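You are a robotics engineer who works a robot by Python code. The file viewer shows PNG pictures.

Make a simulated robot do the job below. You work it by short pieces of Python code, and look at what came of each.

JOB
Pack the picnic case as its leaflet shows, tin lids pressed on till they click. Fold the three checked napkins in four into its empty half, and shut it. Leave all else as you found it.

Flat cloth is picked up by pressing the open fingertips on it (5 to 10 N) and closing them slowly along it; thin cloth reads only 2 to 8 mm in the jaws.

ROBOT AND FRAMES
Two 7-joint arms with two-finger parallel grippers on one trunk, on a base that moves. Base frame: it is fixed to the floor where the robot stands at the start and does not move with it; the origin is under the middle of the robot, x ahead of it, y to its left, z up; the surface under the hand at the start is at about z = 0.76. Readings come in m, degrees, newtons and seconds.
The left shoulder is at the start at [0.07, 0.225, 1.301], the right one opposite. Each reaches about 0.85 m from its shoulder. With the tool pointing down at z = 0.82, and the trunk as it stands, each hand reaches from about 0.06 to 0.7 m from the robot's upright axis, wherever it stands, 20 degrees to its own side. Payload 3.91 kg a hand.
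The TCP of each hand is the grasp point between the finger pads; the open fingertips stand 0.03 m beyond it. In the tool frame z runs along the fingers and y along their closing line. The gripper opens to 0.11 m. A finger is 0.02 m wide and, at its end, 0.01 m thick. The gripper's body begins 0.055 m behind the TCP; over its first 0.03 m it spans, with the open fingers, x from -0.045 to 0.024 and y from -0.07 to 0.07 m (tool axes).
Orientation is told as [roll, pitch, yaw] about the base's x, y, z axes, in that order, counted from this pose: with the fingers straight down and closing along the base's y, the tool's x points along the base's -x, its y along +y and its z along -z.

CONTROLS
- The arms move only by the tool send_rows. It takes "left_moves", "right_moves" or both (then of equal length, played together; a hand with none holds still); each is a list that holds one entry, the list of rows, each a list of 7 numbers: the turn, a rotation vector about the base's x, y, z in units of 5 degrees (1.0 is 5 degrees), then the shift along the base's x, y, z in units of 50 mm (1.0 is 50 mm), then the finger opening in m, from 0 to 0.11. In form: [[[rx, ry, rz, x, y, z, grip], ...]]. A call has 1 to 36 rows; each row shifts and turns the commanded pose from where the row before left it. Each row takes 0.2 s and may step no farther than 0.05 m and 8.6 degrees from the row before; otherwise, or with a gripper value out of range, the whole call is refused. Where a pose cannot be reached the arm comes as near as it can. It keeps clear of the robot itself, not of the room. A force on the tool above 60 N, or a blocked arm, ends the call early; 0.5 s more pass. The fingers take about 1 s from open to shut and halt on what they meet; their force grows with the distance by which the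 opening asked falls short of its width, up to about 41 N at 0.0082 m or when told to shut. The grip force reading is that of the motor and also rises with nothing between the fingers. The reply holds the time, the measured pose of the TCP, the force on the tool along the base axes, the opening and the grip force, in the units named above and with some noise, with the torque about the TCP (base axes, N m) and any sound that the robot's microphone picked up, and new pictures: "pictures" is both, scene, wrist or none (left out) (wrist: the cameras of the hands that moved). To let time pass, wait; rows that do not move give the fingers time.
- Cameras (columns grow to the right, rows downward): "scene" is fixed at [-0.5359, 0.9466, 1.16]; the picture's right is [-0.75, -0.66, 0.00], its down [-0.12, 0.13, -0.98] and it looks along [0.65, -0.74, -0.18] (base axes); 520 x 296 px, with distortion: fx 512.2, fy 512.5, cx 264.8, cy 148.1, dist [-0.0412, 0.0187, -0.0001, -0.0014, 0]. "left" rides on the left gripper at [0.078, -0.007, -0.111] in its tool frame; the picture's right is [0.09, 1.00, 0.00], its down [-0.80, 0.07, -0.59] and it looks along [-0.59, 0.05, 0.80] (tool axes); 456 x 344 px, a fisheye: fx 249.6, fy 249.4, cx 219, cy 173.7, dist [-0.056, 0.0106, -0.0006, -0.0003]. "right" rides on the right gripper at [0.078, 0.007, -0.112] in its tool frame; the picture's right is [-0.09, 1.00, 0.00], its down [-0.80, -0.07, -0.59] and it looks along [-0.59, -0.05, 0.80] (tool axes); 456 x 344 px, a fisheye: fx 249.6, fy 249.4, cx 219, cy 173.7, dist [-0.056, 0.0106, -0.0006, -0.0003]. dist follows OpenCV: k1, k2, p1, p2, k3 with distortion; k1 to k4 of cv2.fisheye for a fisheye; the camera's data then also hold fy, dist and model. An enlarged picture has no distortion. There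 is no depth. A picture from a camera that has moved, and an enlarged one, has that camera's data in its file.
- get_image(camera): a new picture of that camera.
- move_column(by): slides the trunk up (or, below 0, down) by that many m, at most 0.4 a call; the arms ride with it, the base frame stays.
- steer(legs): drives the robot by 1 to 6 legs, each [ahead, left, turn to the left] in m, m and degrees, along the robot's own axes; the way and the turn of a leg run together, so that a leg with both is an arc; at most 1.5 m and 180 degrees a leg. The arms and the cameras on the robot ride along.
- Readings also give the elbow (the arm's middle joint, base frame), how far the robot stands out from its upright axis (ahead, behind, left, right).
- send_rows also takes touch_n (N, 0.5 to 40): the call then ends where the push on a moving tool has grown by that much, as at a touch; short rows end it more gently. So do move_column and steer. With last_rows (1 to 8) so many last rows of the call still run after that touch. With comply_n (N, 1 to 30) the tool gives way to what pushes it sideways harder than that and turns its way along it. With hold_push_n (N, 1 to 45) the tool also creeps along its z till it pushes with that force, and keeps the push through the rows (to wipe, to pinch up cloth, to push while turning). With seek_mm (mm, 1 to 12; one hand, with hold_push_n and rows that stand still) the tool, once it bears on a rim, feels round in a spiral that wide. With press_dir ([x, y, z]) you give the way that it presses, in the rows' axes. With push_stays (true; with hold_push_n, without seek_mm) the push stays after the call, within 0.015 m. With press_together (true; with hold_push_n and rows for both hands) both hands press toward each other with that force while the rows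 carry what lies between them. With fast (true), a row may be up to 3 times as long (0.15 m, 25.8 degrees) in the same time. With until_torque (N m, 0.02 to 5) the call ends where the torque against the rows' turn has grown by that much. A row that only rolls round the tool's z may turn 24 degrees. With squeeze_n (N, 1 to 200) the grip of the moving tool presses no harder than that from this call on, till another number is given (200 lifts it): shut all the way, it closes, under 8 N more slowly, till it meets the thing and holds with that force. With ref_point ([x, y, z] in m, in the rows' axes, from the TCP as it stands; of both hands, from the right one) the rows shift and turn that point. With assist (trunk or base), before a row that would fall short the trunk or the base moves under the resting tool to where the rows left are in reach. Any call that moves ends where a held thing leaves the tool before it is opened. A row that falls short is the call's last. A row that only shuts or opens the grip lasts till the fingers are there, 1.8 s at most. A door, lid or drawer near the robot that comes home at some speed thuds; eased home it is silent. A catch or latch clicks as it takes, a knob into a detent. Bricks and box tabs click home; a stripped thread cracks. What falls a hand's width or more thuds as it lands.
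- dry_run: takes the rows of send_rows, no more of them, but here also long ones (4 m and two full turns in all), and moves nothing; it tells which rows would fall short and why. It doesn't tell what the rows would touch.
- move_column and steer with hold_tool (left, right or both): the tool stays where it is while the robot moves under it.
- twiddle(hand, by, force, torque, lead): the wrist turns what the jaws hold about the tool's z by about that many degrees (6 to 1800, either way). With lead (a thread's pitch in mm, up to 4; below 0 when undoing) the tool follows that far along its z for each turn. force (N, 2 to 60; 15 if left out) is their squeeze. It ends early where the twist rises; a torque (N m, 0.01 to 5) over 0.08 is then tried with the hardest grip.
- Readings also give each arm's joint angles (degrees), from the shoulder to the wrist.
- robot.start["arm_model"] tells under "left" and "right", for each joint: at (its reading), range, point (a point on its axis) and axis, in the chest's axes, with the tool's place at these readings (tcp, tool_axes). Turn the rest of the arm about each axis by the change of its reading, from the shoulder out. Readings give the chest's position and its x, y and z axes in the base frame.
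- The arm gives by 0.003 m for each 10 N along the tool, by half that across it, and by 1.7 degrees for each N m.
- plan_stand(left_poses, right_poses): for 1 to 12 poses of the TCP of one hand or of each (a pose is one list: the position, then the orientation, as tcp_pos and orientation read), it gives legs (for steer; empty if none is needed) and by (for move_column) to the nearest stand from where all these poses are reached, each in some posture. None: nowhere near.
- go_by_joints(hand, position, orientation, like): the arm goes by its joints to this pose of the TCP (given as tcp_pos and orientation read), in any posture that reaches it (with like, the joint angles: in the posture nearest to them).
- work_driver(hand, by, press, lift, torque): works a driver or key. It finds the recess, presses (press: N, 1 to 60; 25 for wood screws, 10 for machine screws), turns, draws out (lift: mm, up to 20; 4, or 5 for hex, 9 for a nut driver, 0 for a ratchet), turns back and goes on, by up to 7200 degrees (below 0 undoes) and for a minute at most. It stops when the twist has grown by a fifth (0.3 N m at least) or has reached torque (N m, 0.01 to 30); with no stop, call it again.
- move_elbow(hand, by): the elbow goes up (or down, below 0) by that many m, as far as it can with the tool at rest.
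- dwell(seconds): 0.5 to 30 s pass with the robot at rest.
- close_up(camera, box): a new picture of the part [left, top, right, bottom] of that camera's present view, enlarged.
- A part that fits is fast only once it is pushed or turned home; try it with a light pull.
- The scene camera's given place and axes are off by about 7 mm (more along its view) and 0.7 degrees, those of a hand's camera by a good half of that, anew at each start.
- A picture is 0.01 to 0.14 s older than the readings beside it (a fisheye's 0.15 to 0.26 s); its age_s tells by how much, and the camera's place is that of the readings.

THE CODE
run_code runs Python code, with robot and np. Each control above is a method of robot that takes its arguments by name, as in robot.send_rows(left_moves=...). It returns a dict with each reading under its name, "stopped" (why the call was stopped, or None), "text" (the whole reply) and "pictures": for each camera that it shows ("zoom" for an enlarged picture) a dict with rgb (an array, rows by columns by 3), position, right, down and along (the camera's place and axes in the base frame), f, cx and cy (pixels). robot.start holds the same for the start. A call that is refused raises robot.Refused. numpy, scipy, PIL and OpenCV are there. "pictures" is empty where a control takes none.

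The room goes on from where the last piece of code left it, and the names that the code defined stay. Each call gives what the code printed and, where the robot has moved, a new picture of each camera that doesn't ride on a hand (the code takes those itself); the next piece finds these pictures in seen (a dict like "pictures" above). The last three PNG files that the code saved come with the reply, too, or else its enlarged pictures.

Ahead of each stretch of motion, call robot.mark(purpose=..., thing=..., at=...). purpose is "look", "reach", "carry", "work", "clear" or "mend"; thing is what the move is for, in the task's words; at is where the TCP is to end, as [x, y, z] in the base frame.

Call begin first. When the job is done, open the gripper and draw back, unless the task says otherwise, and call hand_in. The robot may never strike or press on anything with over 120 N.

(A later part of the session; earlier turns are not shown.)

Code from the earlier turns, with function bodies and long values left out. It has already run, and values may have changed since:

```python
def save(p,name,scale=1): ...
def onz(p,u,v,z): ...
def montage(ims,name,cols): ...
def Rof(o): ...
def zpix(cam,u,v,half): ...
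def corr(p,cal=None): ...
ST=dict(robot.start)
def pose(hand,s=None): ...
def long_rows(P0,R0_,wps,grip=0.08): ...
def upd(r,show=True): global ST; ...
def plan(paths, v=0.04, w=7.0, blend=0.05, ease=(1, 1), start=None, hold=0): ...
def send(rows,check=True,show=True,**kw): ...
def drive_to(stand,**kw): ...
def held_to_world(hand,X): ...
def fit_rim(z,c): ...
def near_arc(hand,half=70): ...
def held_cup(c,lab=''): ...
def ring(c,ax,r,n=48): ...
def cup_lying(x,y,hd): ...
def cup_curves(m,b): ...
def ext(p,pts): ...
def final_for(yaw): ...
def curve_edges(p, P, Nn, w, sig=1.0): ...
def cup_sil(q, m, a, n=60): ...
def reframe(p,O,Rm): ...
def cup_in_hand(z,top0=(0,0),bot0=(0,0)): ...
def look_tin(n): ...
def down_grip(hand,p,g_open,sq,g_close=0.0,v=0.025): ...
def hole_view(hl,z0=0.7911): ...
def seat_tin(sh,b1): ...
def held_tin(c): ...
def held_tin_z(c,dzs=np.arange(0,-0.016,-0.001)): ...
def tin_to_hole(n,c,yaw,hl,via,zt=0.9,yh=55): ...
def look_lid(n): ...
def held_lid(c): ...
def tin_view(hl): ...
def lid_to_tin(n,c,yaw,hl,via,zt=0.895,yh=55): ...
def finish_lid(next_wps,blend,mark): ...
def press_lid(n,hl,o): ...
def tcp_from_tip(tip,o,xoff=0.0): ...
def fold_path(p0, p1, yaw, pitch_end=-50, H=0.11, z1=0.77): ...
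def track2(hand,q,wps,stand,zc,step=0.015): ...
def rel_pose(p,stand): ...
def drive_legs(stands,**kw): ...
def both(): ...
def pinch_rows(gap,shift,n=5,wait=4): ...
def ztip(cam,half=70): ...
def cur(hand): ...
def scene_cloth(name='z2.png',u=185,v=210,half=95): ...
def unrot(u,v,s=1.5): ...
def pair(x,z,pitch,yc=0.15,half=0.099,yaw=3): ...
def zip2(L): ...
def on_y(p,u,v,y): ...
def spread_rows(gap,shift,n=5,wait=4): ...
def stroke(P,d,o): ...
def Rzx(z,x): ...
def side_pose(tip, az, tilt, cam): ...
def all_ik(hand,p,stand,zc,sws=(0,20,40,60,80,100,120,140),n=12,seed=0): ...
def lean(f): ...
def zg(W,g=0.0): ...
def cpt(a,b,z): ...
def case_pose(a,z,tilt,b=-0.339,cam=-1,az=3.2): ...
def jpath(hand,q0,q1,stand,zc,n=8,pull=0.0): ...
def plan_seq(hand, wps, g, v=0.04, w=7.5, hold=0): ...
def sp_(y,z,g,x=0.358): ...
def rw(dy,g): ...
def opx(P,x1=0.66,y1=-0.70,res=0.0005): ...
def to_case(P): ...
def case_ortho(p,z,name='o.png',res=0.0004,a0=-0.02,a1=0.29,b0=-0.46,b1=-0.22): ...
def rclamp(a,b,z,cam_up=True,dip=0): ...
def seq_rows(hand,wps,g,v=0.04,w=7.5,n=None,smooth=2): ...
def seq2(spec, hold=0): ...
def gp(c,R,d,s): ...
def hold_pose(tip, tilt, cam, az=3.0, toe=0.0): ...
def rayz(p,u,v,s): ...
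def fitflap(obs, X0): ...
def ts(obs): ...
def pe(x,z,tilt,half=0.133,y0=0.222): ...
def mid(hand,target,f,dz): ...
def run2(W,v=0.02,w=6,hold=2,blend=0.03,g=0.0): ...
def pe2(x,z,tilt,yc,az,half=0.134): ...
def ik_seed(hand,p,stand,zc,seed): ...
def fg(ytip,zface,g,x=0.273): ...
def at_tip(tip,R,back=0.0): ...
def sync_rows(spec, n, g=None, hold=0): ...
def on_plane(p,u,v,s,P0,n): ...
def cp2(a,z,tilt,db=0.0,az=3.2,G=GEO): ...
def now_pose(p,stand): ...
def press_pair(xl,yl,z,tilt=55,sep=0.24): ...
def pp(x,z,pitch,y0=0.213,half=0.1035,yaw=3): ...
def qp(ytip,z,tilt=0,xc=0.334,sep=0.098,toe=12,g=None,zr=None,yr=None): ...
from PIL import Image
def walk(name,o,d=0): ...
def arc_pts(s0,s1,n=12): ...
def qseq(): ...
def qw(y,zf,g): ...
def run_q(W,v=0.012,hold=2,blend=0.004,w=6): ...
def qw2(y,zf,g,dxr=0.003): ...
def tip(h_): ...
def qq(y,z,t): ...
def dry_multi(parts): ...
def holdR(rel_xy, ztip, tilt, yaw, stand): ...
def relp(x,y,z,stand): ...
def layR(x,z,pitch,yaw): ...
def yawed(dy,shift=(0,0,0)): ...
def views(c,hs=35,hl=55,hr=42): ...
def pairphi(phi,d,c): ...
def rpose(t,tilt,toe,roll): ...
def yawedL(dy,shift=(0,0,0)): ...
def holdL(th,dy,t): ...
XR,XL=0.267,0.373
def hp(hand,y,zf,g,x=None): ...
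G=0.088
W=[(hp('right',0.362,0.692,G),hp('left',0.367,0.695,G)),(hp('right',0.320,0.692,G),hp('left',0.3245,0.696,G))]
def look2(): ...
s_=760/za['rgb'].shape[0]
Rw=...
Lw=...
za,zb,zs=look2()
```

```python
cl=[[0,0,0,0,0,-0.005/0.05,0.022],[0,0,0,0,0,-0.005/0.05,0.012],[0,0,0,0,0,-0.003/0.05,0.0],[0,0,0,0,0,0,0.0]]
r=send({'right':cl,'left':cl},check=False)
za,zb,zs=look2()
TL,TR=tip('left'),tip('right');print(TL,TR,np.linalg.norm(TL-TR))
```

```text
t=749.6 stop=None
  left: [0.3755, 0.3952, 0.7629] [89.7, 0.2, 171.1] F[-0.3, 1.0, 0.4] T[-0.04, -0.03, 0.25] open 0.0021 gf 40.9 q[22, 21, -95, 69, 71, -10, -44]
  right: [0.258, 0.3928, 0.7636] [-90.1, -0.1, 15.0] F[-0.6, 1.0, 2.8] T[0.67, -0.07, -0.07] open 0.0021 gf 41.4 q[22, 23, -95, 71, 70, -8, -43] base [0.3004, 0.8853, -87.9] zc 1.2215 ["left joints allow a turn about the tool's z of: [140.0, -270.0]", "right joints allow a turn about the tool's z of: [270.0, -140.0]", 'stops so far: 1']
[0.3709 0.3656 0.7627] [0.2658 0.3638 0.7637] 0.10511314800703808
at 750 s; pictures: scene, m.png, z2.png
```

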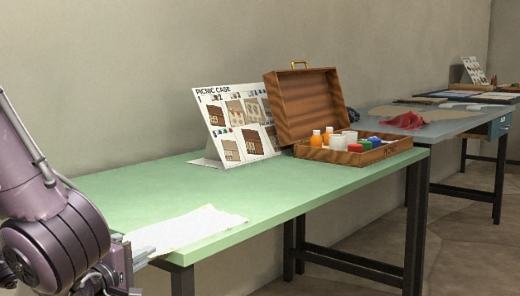

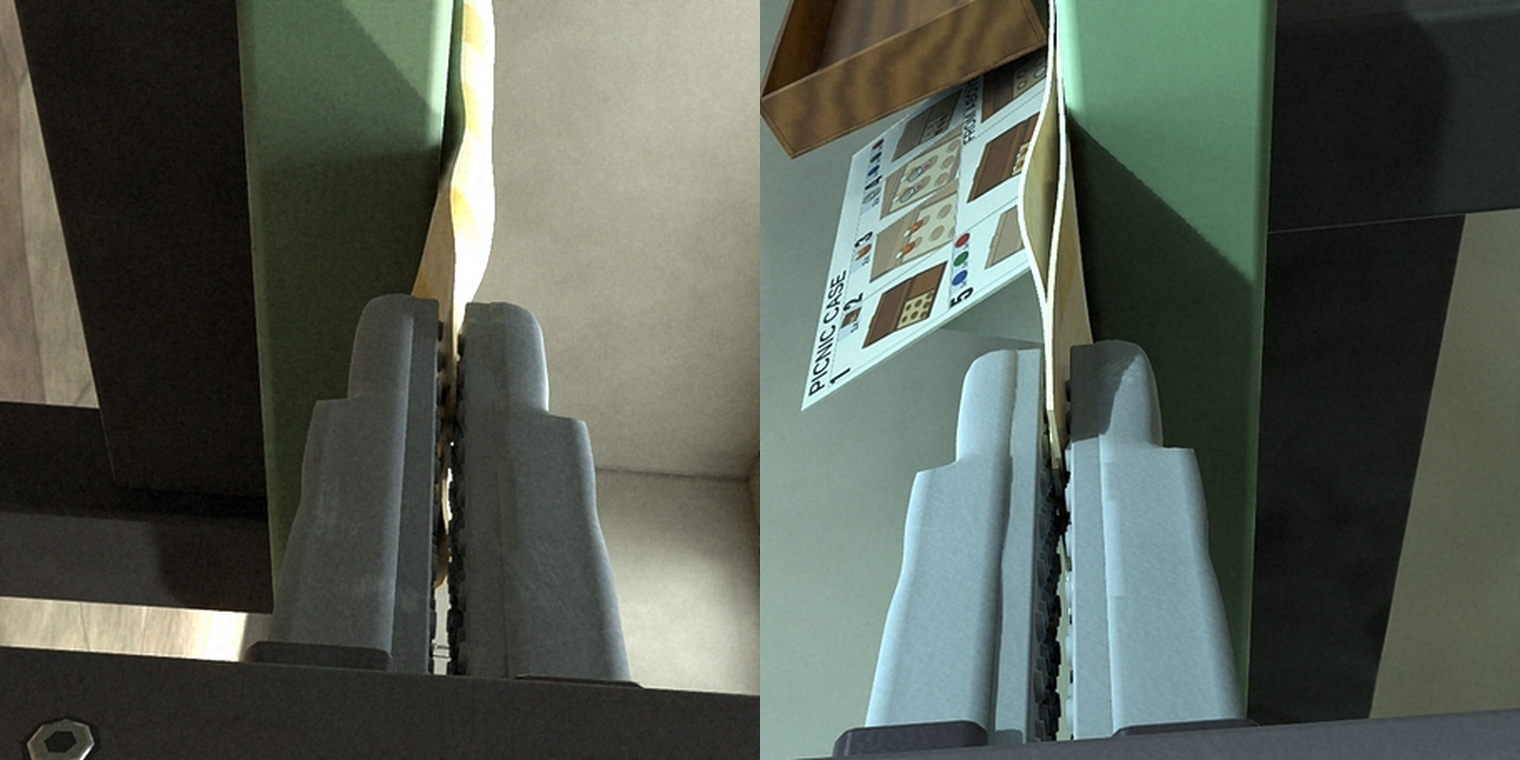

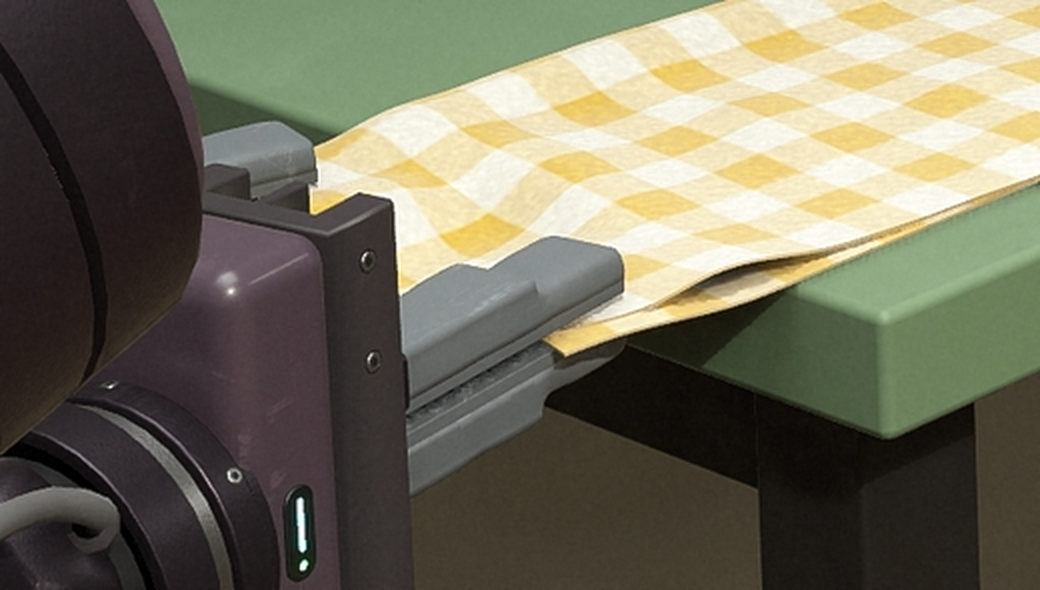

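```python
robot.mark(purpose='carry',thing='yellow napkin',at=[float(x) for x in cpt(-0.035,-0.339,1.14)])
SEP=0.1055;XC2=0.3195
def qq(y,z,t): return qp(y,z,t,xc=XC2,sep=SEP)
r=upd(robot.move_column(by=0.155))
r=run2([qq(0.352,0.975,20),qq(0.36,1.06,42),qq(0.385,1.125,53),qq(0.415,1.16,56)],v=0.022,w=5,hold=0)
z=scene_cloth('z2.png',140,150,130)
r=drive_legs([(-0.05,0.60,-42),(-0.17,0.15,3)])
print(ST['stands out'],ST['left_elbow'],ST['right_elbow'])
```

```text
t=752.0 stop=None
  left: [0.3762, 0.3948, 0.918] [89.7, 0.2, 171.2] F[-0.6, 0.3, -0.1] T[-0.08, 0.1, 0.03] open 0.0021 gf 41.6 q[22, 21, -95, 69, 72, -10, -44]
  right: [0.2579, 0.3931, 0.9183] [-90.1, -0.1, 15.0] F[2.4, 3.6, 0.3] T[0.41, -0.3, -0.43] open 0.0021 gf 41.1 q[22, 23, -96, 71, 71, -9, -43] base [0.3004, 0.8853, -87.9] zc 1.3762 ['stops so far: 1']
t=758.0 stop=None
  left: [0.3737, 0.4338, 1.1845] [35.0, -10.1, 175.8] F[0.1, 0.4, -0.5] T[-0.14, 0.04, 0.06] open 0.0021 gf 41.1 q[5, -4, -22, 133, -12, -103, -60]
  right: [0.2563, 0.4279, 1.185] [-34.6, -9.7, 9.9] F[2.0, 0.1, 1.2] T[0.27, 0.29, -0.43] open 0.0021 gf 41.0 q[5, -3, -22, 133, -5, -104, -68] base [0.3004, 0.8853, -87.9] zc 1.3759 ["left joints allow a turn about the tool's z of: [30.0, -30.0]", "right joints allow a turn about the tool's z of: [30.0, -40.0]", 'stops so far: 1']
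t=764.6 stop=None
  left: [0.2621, 0.2006, 1.1845] [34.8, -10.0, -93.4] F[-0.2, -1.0, 0.3] T[0.09, -0.01, 0.17] open 0.0021 gf 41.1 q[5, -4, -22, 133, -12, -103, -60]
  right: [0.2692, 0.0839, 1.1846] [-34.6, -9.8, 100.4] F[-0.9, 0.1, 2.2] T[-0.22, 0.22, -0.15] open 0.0021 gf 40.8 q[5, -3, -22, 133, -5, -104, -68] base [-0.1896, 0.1263, 2.5] zc 1.3759 ['stops so far: 1']
[0.48, 0.26, 0.28, 0.28] [-0.079, 0.327, 1.08] [-0.06, -0.071, 1.08]
at 765 s; pictures: scene, z2.png
```

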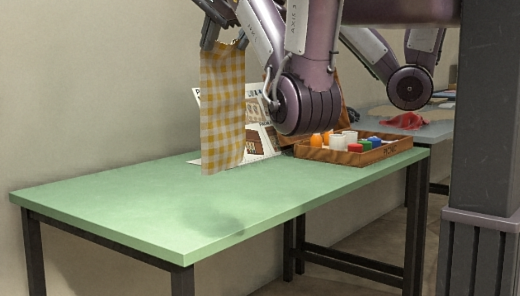

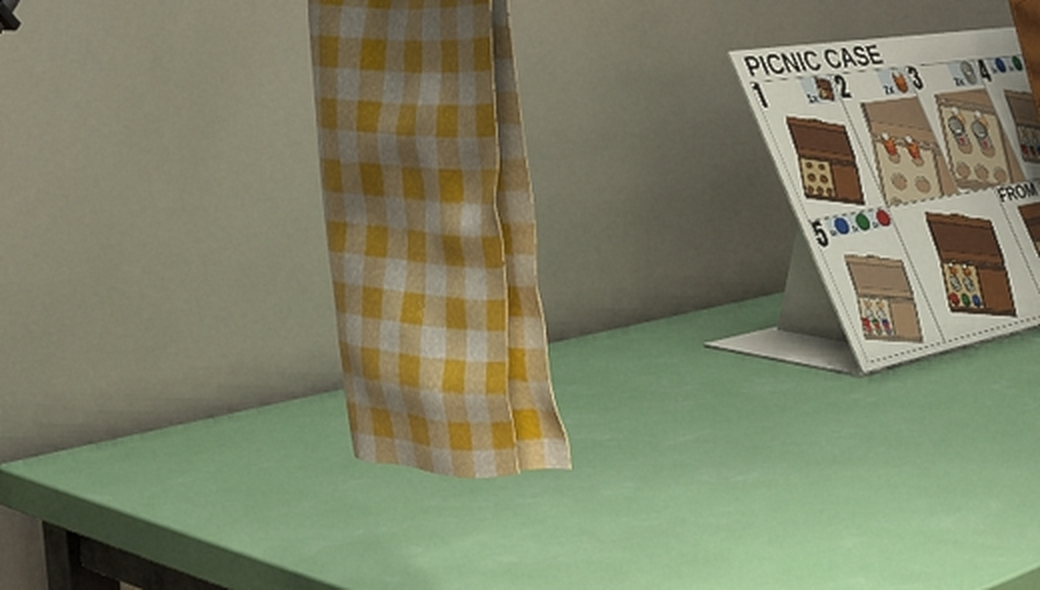

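```python
r=drive_to((-0.135,-0.905,3))
print(to_case(tip('left')),to_case(tip('right')))
a,b=both();A3,B3=a,b
Image.fromarray(np.hstack([a['rgb'],b['rgb']])).resize((1596,602),Image.LANCZOS).save('a.png')
za=zpix('left',150,55,55);zb=zpix('right',285,55,55);za['cam']='left';zb['cam']='right'
montage([Image.fromarray(p['rgb']).resize((760,760),Image.LANCZOS) for p in(za,zb)],'m.png',2)
z=zpix('scene',395,125,38);z['cam']='scene';save(z,'z2.png',2);Z3=z
```

```text
t=770.4 stop=None
  left: [0.3137, -0.8401, 1.1847] [34.8, -9.9, -93.7] F[0.1, -0.8, 1.0] T[0.15, 0.11, 0.13] open 0.0021 gf 41.6 q[5, -4, -22, 133, -12, -103, -60]
  right: [0.32, -0.9569, 1.1846] [-34.6, -9.9, 100.1] F[-1.4, 2.7, 1.2] T[-0.32, 0.03, -0.54] open 0.0021 gf 40.7 q[5, -3, -22, 133, -5, -104, -68] base [-0.1288, -0.9132, 2.5] zc 1.3759 ['stops so far: 1']
[-0.009 -0.301  1.16 ] [-0.009 -0.406  1.16 ]
at 770 s; pictures: scene, a.png, m.png, z2.png
```

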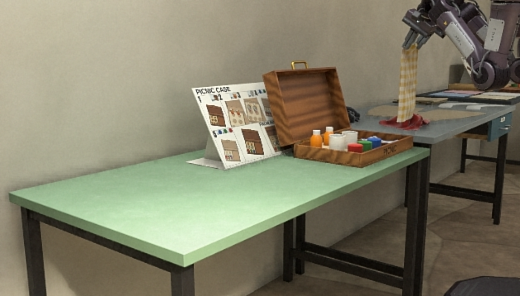

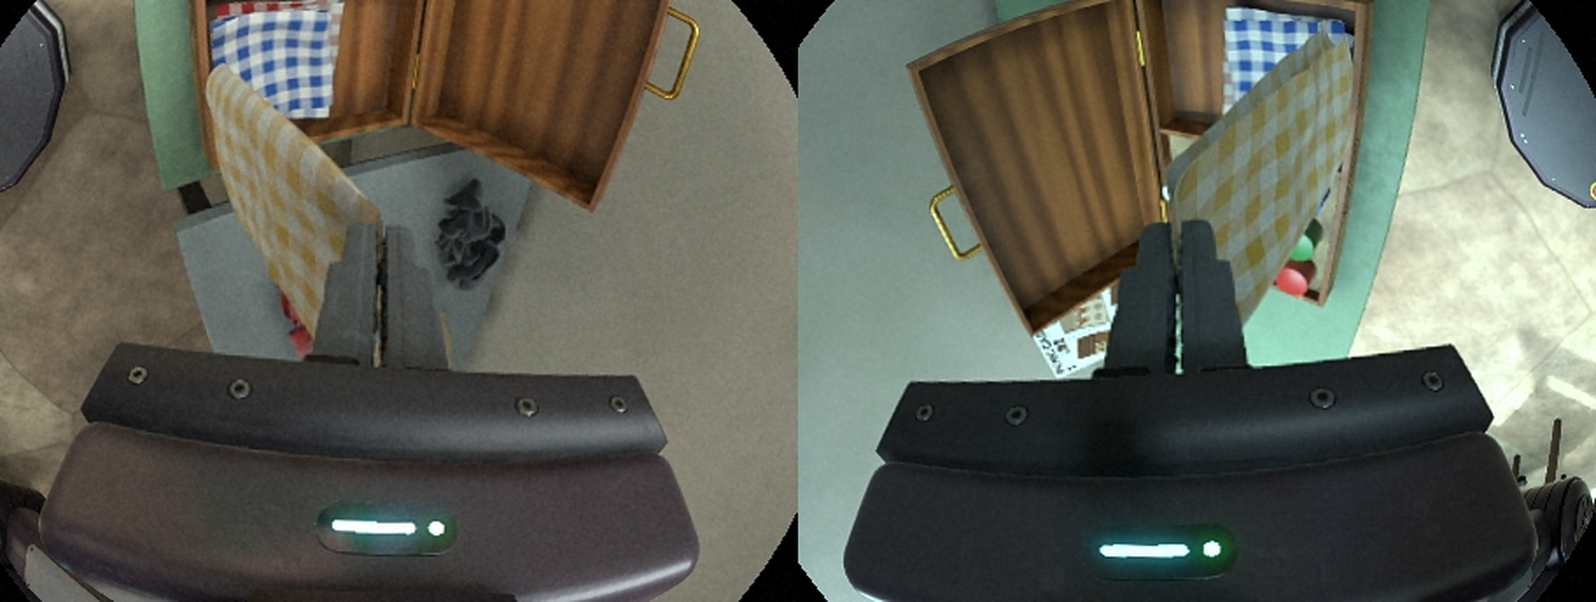

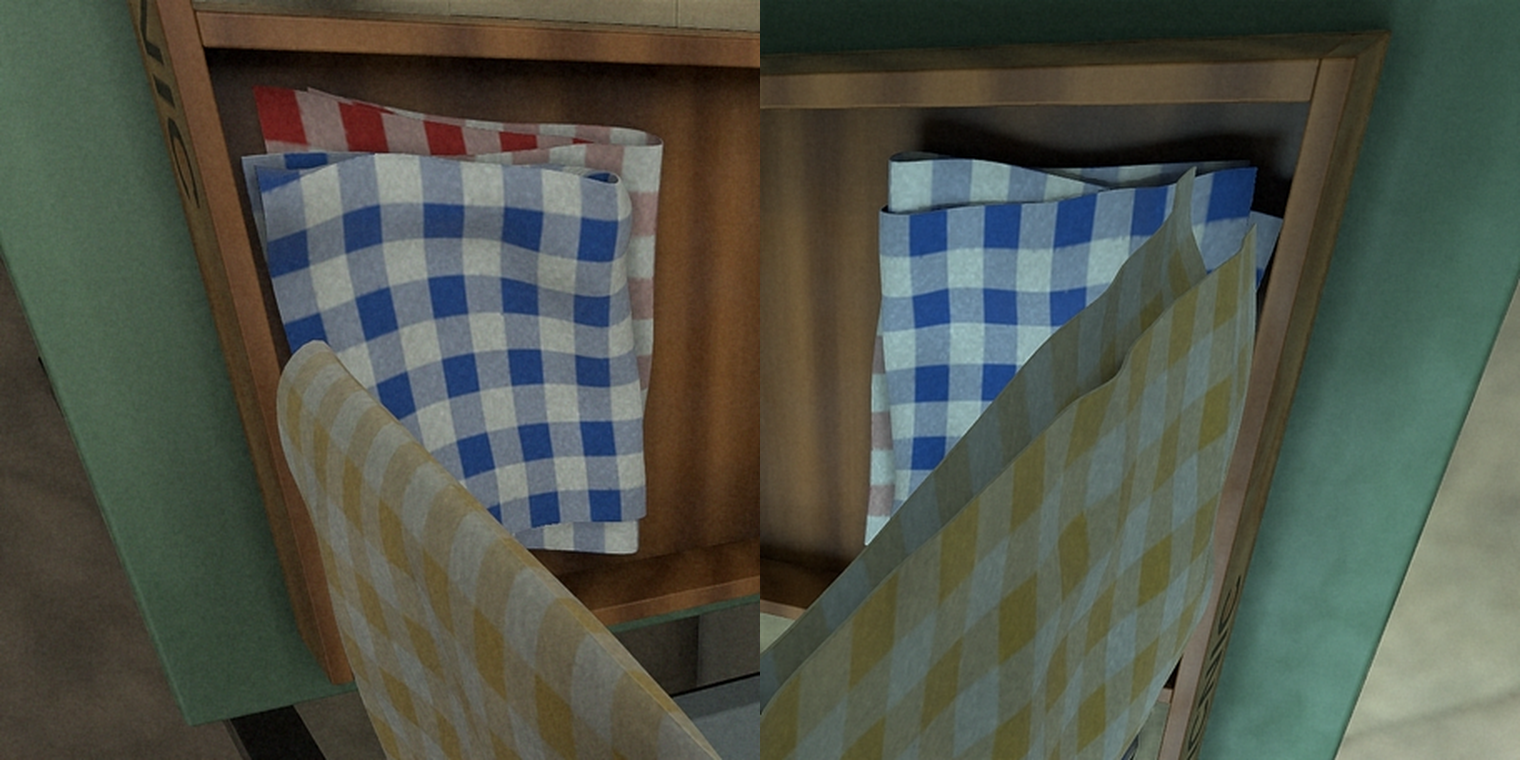

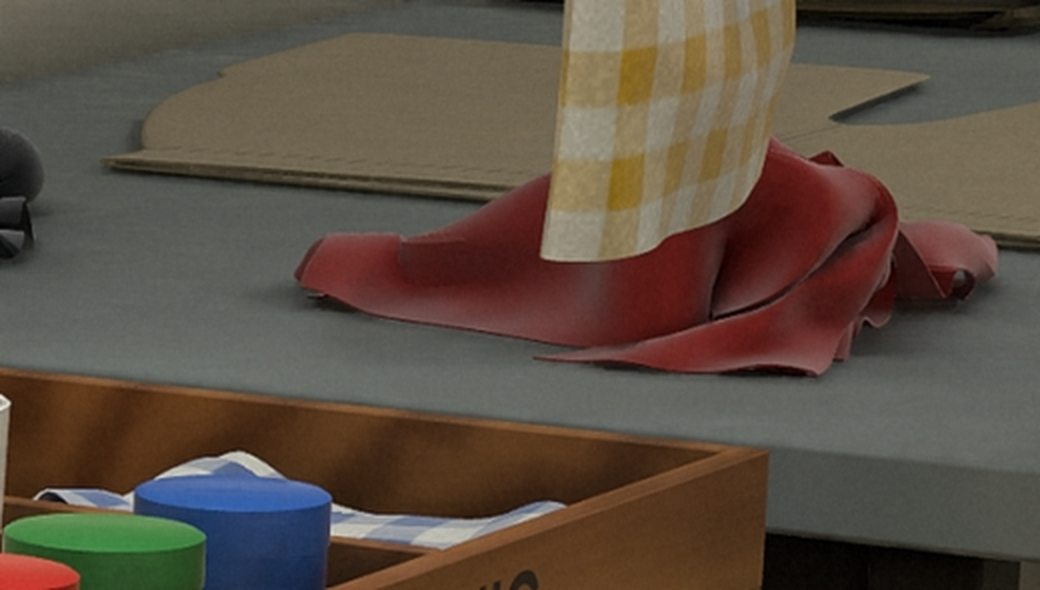

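```python
s_=760/za['rgb'].shape[0]
print(to_case(onz(corr(za),310/s_,342/s_,0.886)),to_case(onz(corr(zb),436/s_,168/s_,0.886)),to_case(onz(corr(zb),496/s_,224/s_,0.886)))
GY=dict(sep=0.1055,tl=12,tr=-12,dz=0.0,bl=-0.286)
FW=[(-0.038,1.115,56),(-0.042,1.066,57),(0.03,1.056,58),(0.09,1.026,58),(0.15,0.981,58),(0.2,0.937,58),(0.226,0.915,56)]
BW=[(0.208,0.889,52),(0.15,0.884,48),(0.097,0.858,50),(0.066,0.825,52),(0.06,0.812,52)]
W=[cp2(*w,G=GY) for w in FW+BW]
d=robot.dry_run(right_moves=[long_rows(*pose('right'),[(a[:3],Rof(a[3:])) for a,b in W],0.0)],left_moves=[long_rows(*pose('left'),[(b[:3],Rof(b[3:])) for a,b in W],0.0)]);print(d['text'])
o=track2('left',np.array(ST['left_joint angles']),[w[1] for w in W],tuple(ST['robot x, y, heading']),ST['chest position'][2]);print(o)
```

```text
[ 0.004 -0.3    0.886] [ 0.019 -0.44   0.886] [ 0.    -0.429  0.886]
every row is in reach
(array([ -2.3134,   4.8111, -24.0722,  81.8106,   1.4436, -38.6472,
       -69.2539]), 0, 7, (1, np.int64(4)), -4)
at 770 s; pictures: scene
```

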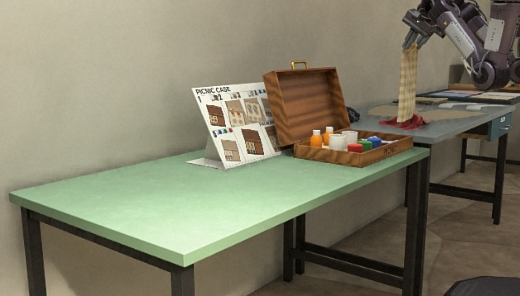

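```python
GY['bl']=-0.276
robot.mark(purpose='work',thing='yellow napkin, second fold into the case',at=[float(x) for x in cpt(0.045,-0.339,0.835)])
FW=[(-0.044,1.115,56),(-0.046,1.064,57),(0.03,1.056,58),(0.09,1.026,58),(0.15,0.981,58),(0.2,0.937,58),(0.226,0.915,56)]
r=run2([cp2(*w,G=GY) for w in FW],v=0.02,w=5,hold=2)
a,b=both();A4,B4=a,b
Image.fromarray(np.hstack([a['rgb'],b['rgb']])).resize((1596,602),Image.LANCZOS).save('a.png')
z=zpix('scene',385,125,45);save(z,'z2.png',2)
i1=case_ortho(A4,0.796,None,res=0.0005,a0=-0.02,a1=0.2);i2=case_ortho(B4,0.796,None,res=0.0005,a0=-0.02,a1=0.2)
montage([i1.resize((i1.width*3//2,i1.height*3//2)),i2.resize((i2.width*3//2,i2.height*3//2))],'o.png',2)
```

```text
t=775.5 stop=None
  left: [0.5466, -0.7995, 0.9388] [34.4, -9.8, -93.8] F[-0.8, -0.2, -0.3] T[0.13, -0.16, 0.24] open 0.0021 gf 41.2 q[28, -4, -10, 62, -11, -54, -72]
  right: [0.5536, -0.9166, 0.9394] [-34.7, -9.9, 99.8] F[-1.7, 2.0, 1.4] T[-0.15, 0.11, -0.35] open 0.0021 gf 41.0 q[30, -6, -16, 57, -8, -52, -69] base [-0.1288, -0.9127, 2.5] zc 1.3753 ["left joints allow a turn about the tool's z of: [240.0, -20.0]", "right joints allow a turn about the tool's z of: [20.0, -240.0]", 'stops so far: 1']
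at 776 s; pictures: scene, a.png, z2.png, o.png
```

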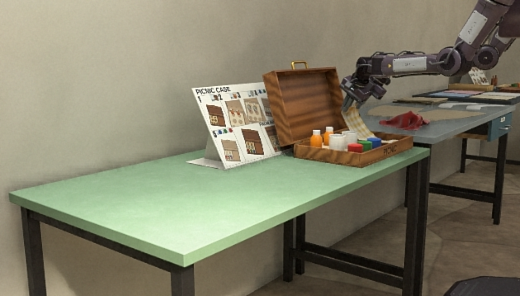

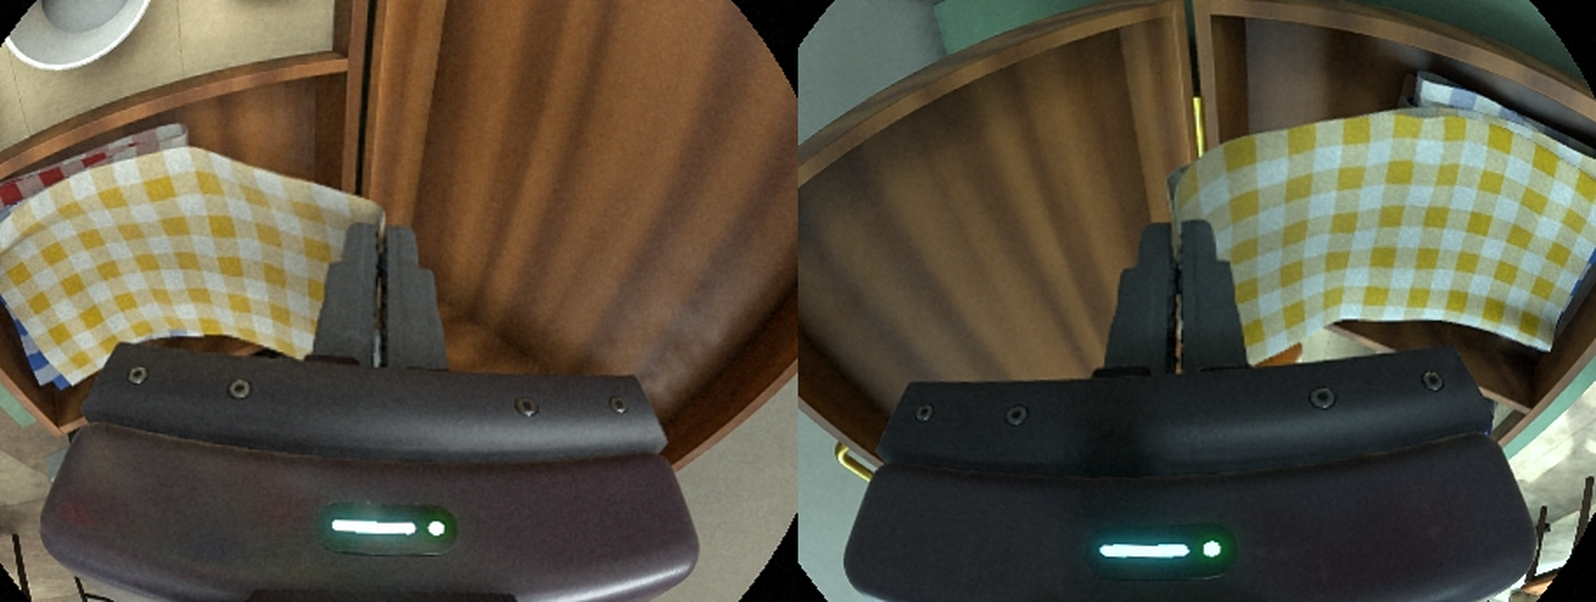

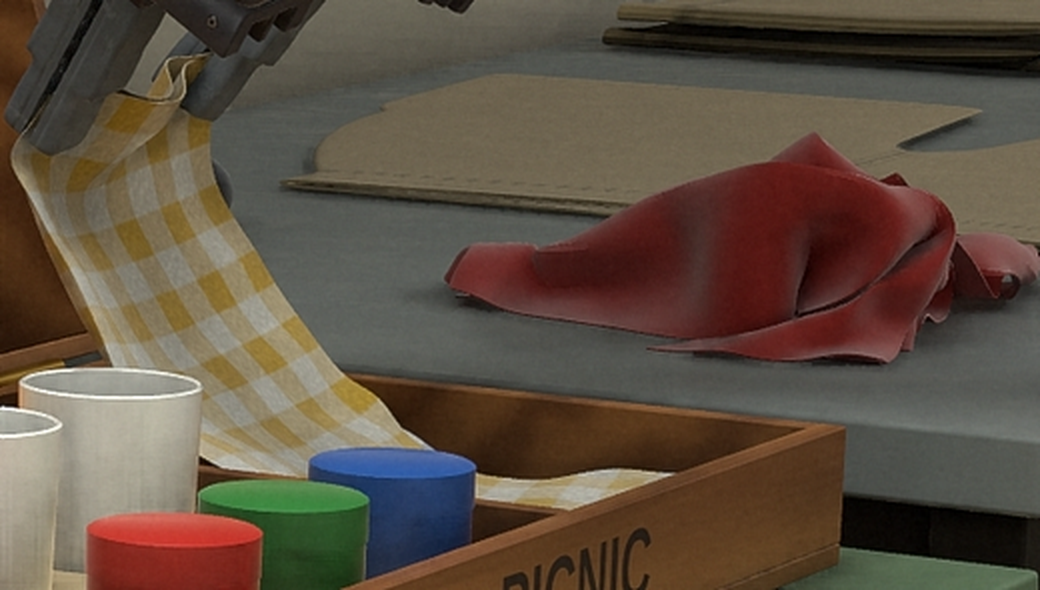

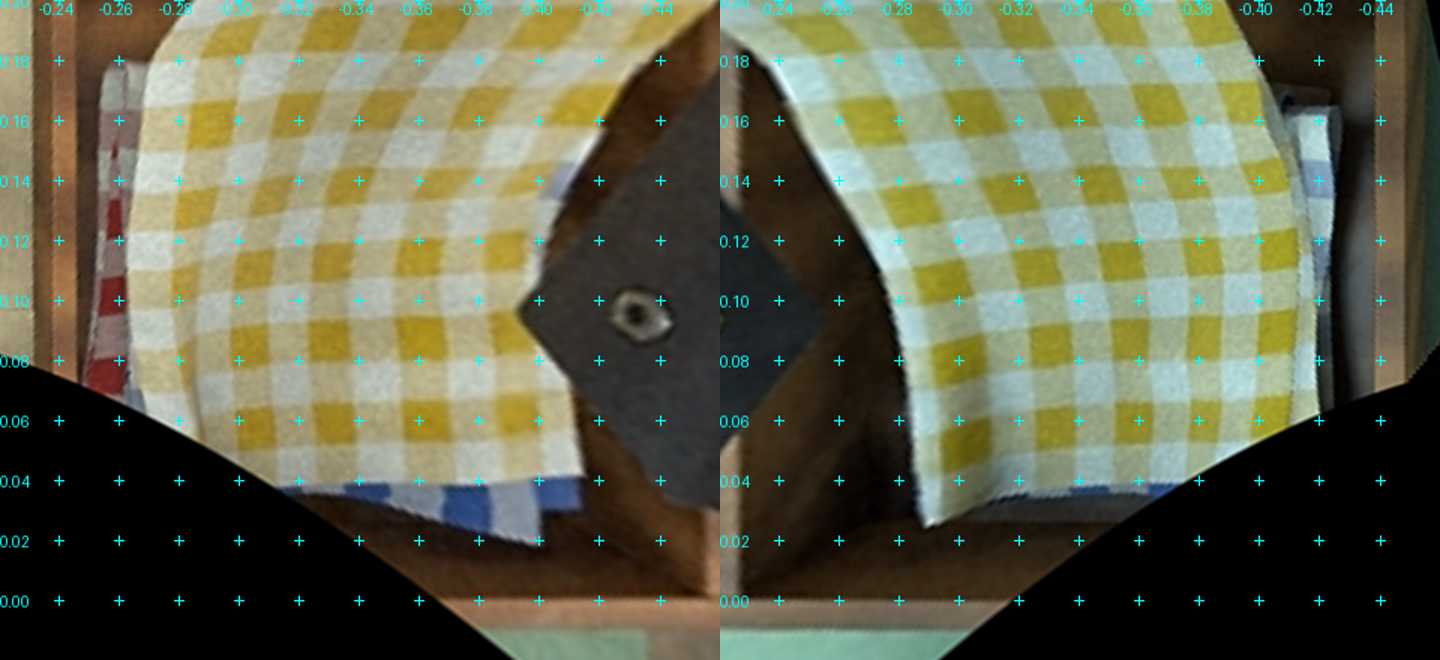

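```python
W=[cp2(a_,z_,t_,db=d_,G=GY) for a_,z_,t_,d_ in[(0.21,0.889,52,-0.005),(0.155,0.884,48,-0.012),(0.104,0.858,50,-0.016),(0.074,0.825,52,-0.017),(0.067,0.812,52,-0.017)]]
r=run2(W,v=0.014,w=4,hold=2)
a,b=both()
Image.fromarray(np.hstack([a['rgb'],b['rgb']])).resize((1596,602),Image.LANCZOS).save('a.png')
z=zpix('scene',385,135,35);save(z,'z2.png',2)
```

```text
t=779.4 stop=None
  left: [0.3872, -0.8284, 0.8353] [38.8, -9.5, -94.2] F[-0.1, 0.5, 0.5] T[0.08, -0.1, 0.07] open 0.0021 gf 41.1 q[-1, 2, -23, 80, 2, -38, -72]
  right: [0.3935, -0.9468, 0.8346] [-38.5, -9.2, 100.8] F[-1.9, 1.6, 2.0] T[-0.11, 0.09, -0.23] open 0.0021 gf 41.1 q[0, 3, -24, 80, 0, -39, -71] base [-0.1288, -0.9127, 2.5] zc 1.3756 ["left joints allow a turn about the tool's z of: [230.0, -30.0]", "right joints allow a turn about the tool's z of: [30.0, -230.0]", 'stops so far: 1']
at 779 s; pictures: scene, a.png, z2.png
```

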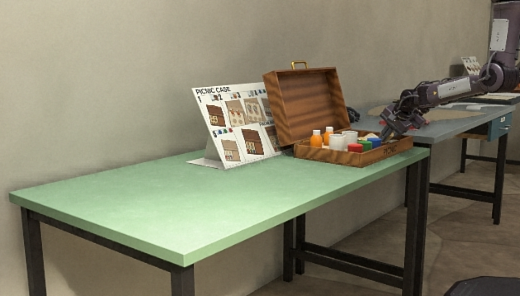

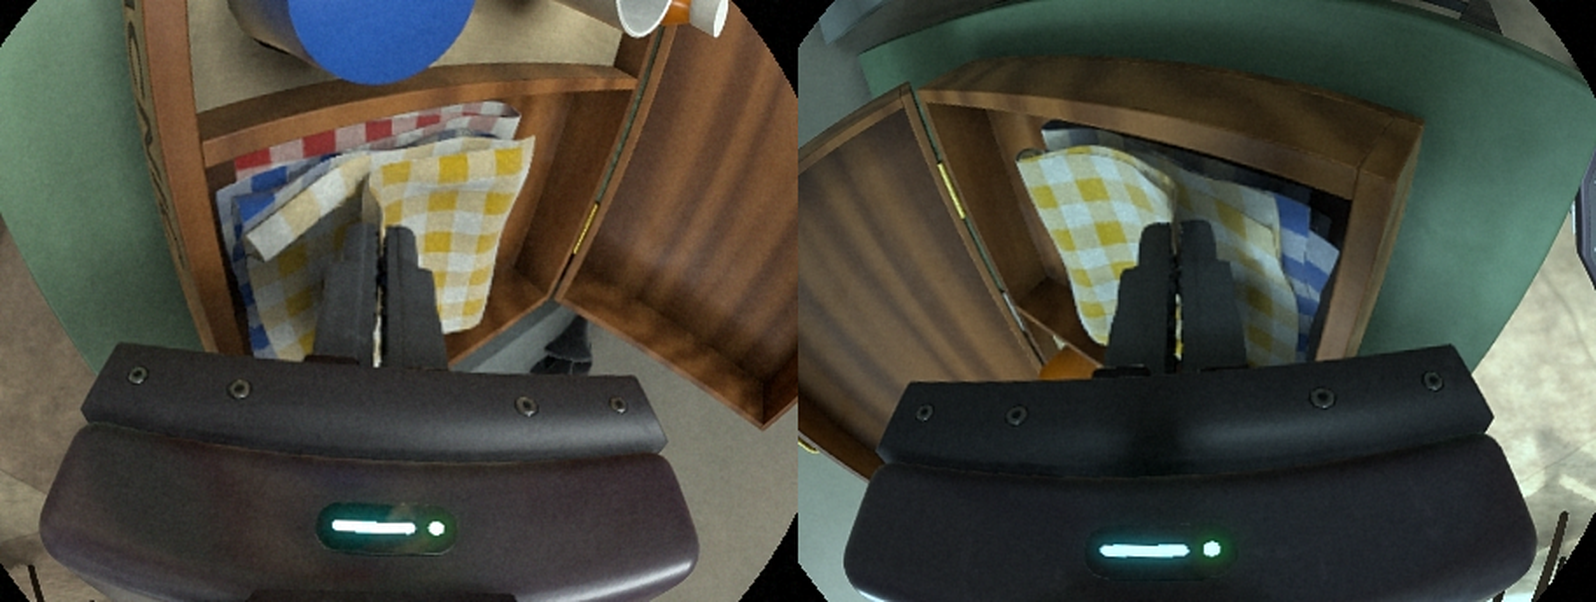

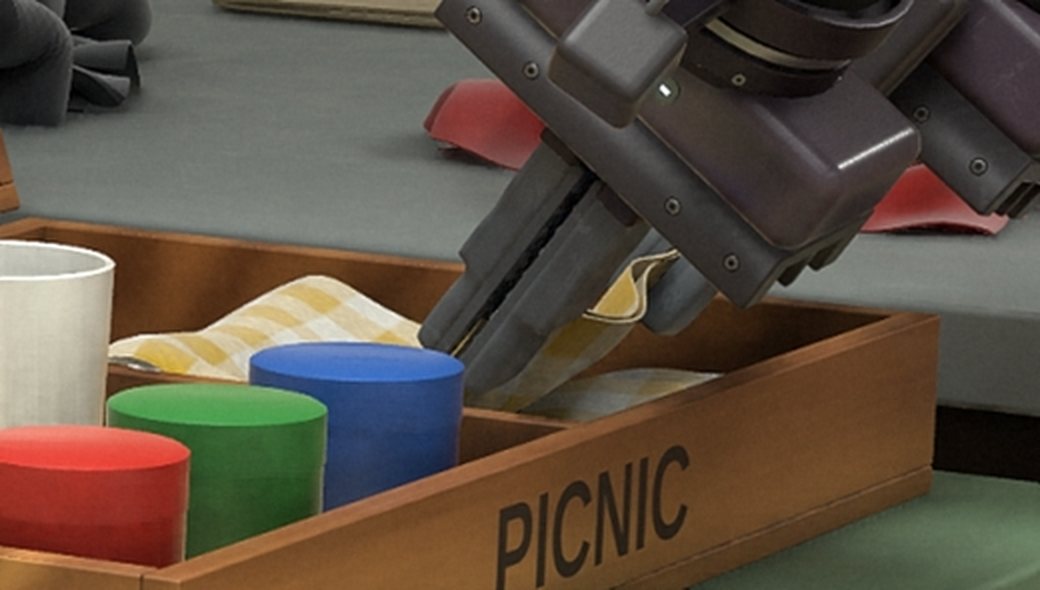

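```python
robot.mark(purpose='clear',thing='yellow napkin',at=[float(x) for x in cpt(0.01,-0.346,0.94)])
r=send({'left':[[0,0,0,0,0,0,0.013]]*2,'right':[[0,0,0,0,0,0,0.013]]*2},check=False)
W=[cp2(a_,z_,t_,db=-0.017,G=GY) for a_,z_,t_ in[(0.047,0.838,52),(0.038,0.862,54),(0.03,0.915,58)]]
r=run2(W,v=0.012,w=4,hold=1,blend=0.01,g=0.013)
a,b=both();A5,B5=a,b
za=zpix('left',205,95,85);zb=zpix('right',215,95,85);za['cam']='left';zb['cam']='right'
Image.fromarray(np.hstack([za['rgb'],zb['rgb']])).resize((1596,798),Image.LANCZOS).save('a.png')
i1=case_ortho(za,0.805,None,res=0.0005,a0=-0.02,a1=0.24);i2=case_ortho(zb,0.805,None,res=0.0005,a0=-0.02,a1=0.24)
montage([i1.resize((i1.width*3//2,i1.height*3//2)),i2.resize((i2.width*3//2,i2.height*3//2))],'o2.png',2)
z=zpix('scene',385,135,35);save(z,'z2.png',2)
```

```text
t=780.4 stop=None
  left: [0.3876, -0.8275, 0.8356] [38.8, -9.5, -94.2] F[0.0, 0.2, 0.5] T[0.04, -0.01, 0.05] open 0.013 gf 0.0 q[-1, 2, -22, 80, 2, -38, -72]
  right: [0.3939, -0.9458, 0.8349] [-38.4, -9.2, 100.8] F[-2.0, 1.6, 2.1] T[-0.16, 0.05, -0.15] open 0.0133 gf 0.0 q[0, 3, -24, 79, 0, -39, -71] base [-0.1288, -0.9127, 2.5] zc 1.3755 ["left joints allow a turn about the tool's z of: [230.0, -30.0]", "right joints allow a turn about the tool's z of: [30.0, -230.0]", 'stops so far: 1']
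t=783.2 stop=None
  left: [0.3529, -0.8297, 0.9401] [32.9, -10.2, -93.2] F[0.2, 0.7, -0.4] T[0.04, -0.08, -0.2] open 0.013 gf 0.1 q[-7, 3, -22, 104, 1, -62, -72]
  right: [0.3593, -0.9479, 0.9402] [-33.0, -10.3, 99.8] F[0.1, -0.7, 0.3] T[0.12, 0.23, -0.06] open 0.0133 gf 0.2 q[-6, 4, -22, 104, -4, -62, -68] base [-0.1288, -0.9127, 2.5] zc 1.3757 ["left joints allow a turn about the tool's z of: [250.0, -30.0]", "right joints allow a turn about the tool's z of: [30.0, -240.0]", 'stops so far: 1']
at 783 s; pictures: scene, a.png, o2.png, z2.png
```

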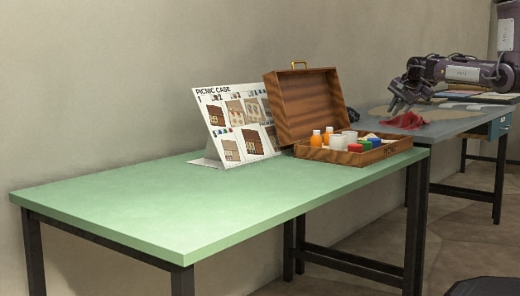

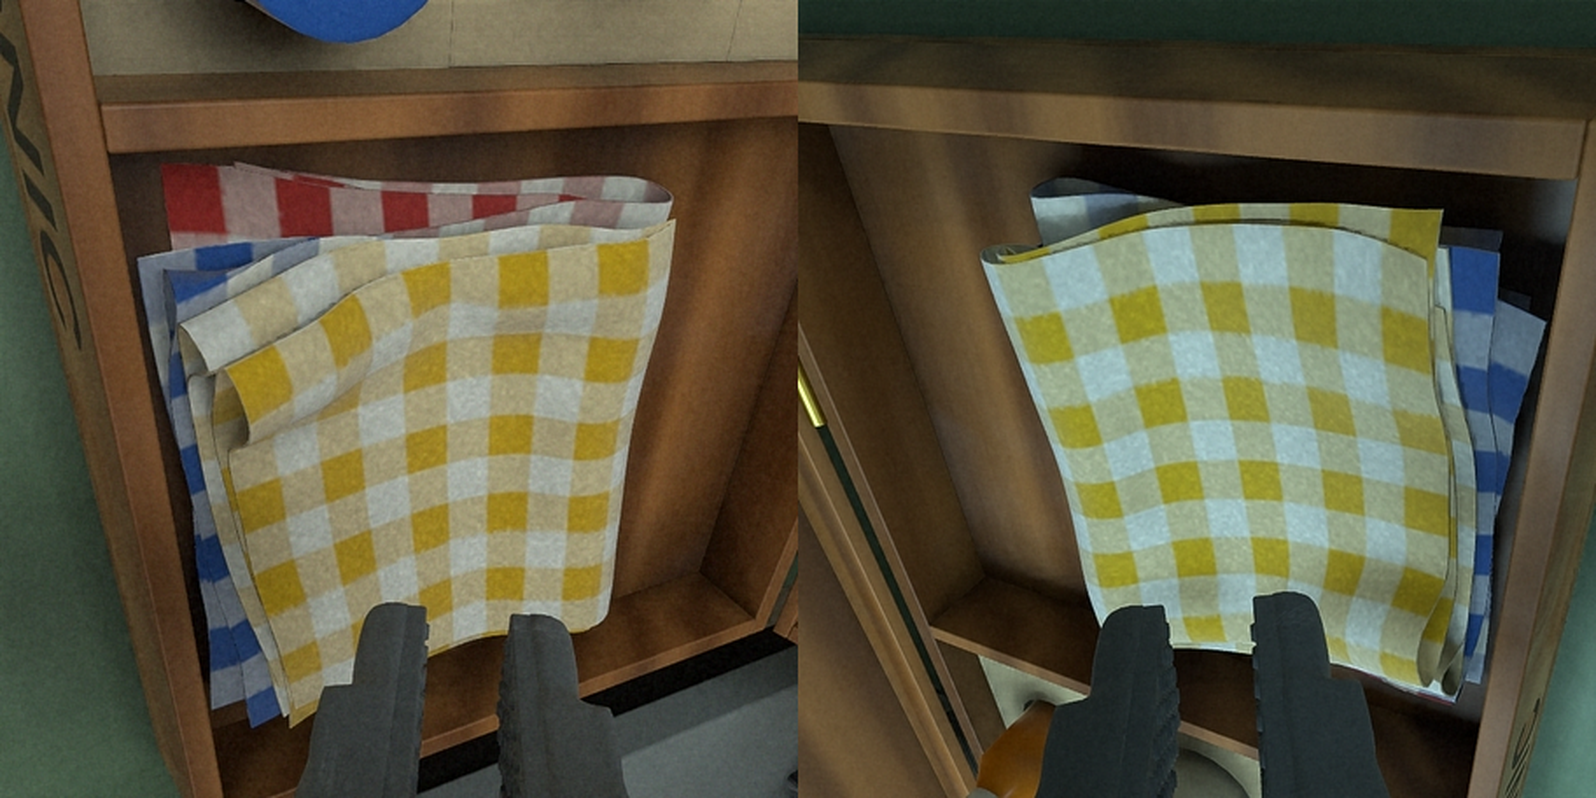

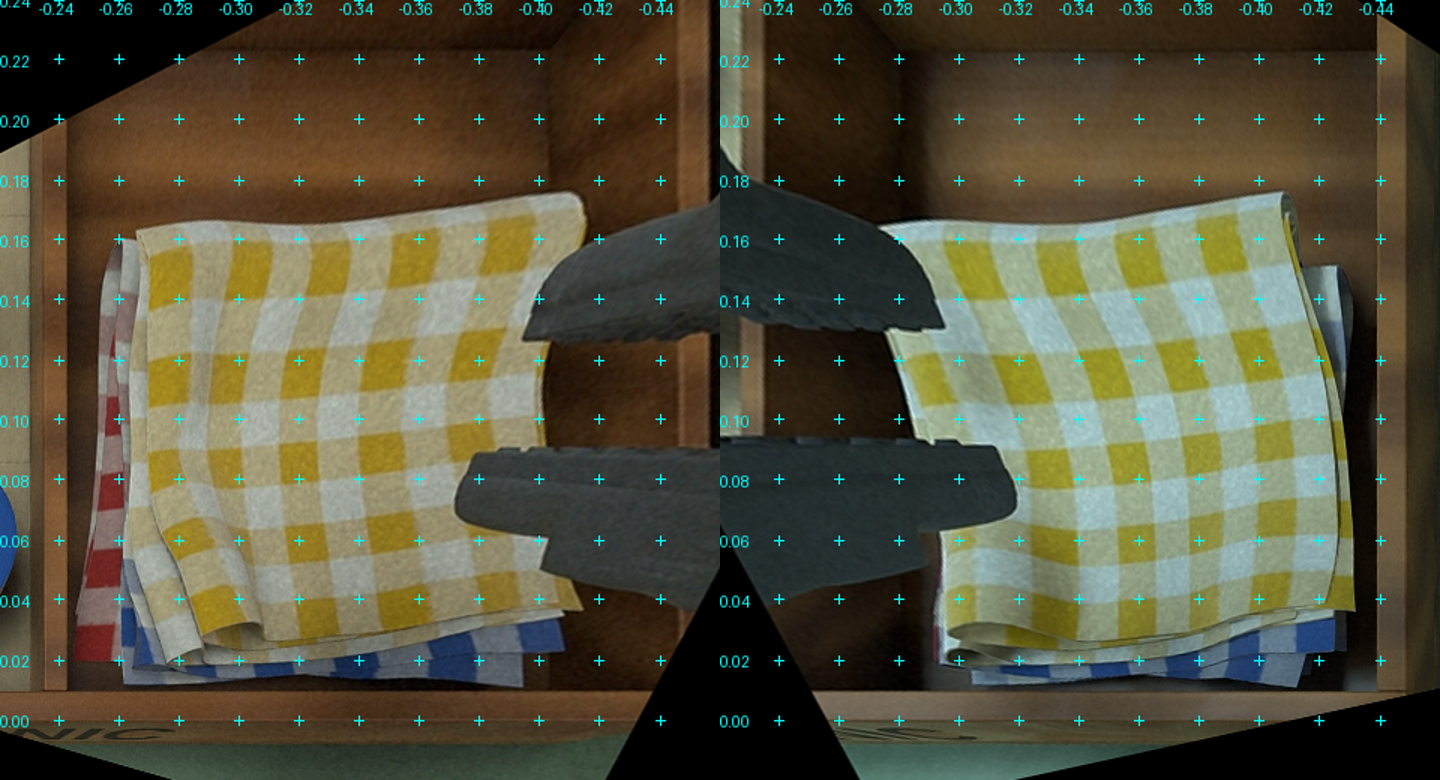

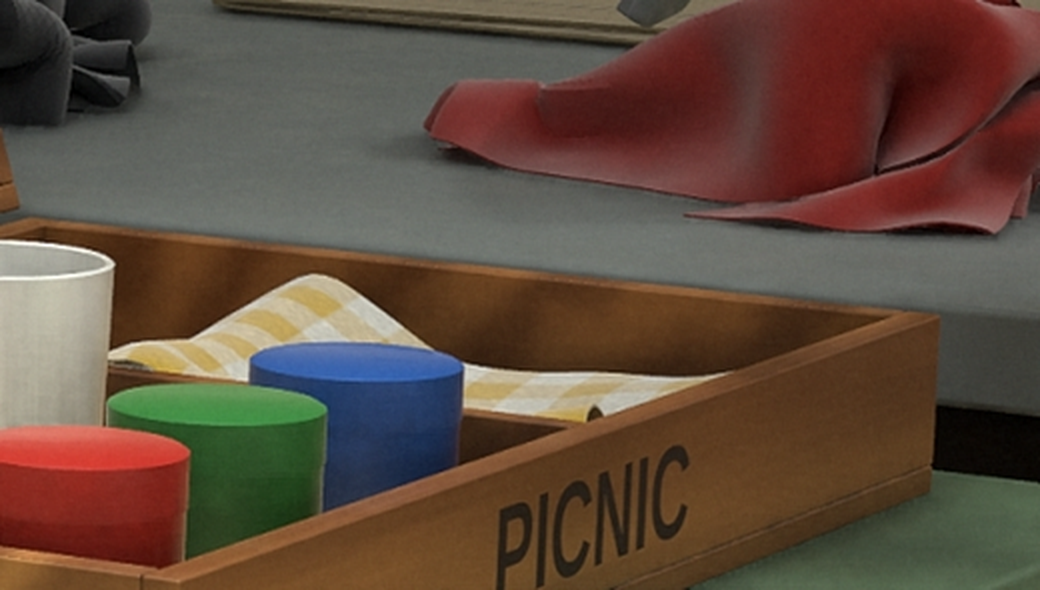

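```python
def crop(p,u,v,hw,s):
    u0,v0=int(u-hw),int(v-hw);im=Image.fromarray(p['rgb']).crop((u0,v0,u0+2*hw,v0+2*hw)).resize((2*hw*s,2*hw*s),Image.BICUBIC);return im,(u0,v0)
c1,o1=crop(A3,385,36,36,7);c2,o2_=crop(B3,90,127,36,7)
c3,o3=crop(B4,228,80,36,7);c4,o4=crop(A5,330,100,36,7);c5,o5=crop(B5,95,85,36,7);c6,o6=crop(A3,238,45,36,7)
print(o1,o2_,o3,o4,o5,o6)
montage([c1,c2,c3,c4,c5,c6],'m.png',3)
zh=zpix('scene',300,72,26);zh['cam']='scene';save(zh,'z2.png',2)
zk=zpix('scene',322,135,45);zk['cam']='scene';save(zk,'z3.png',2)
```

```text
(349, 0) (54, 91) (192, 44) (294, 64) (59, 49) (202, 9)
at 783 s; pictures: m.png, z2.png, z3.png
```

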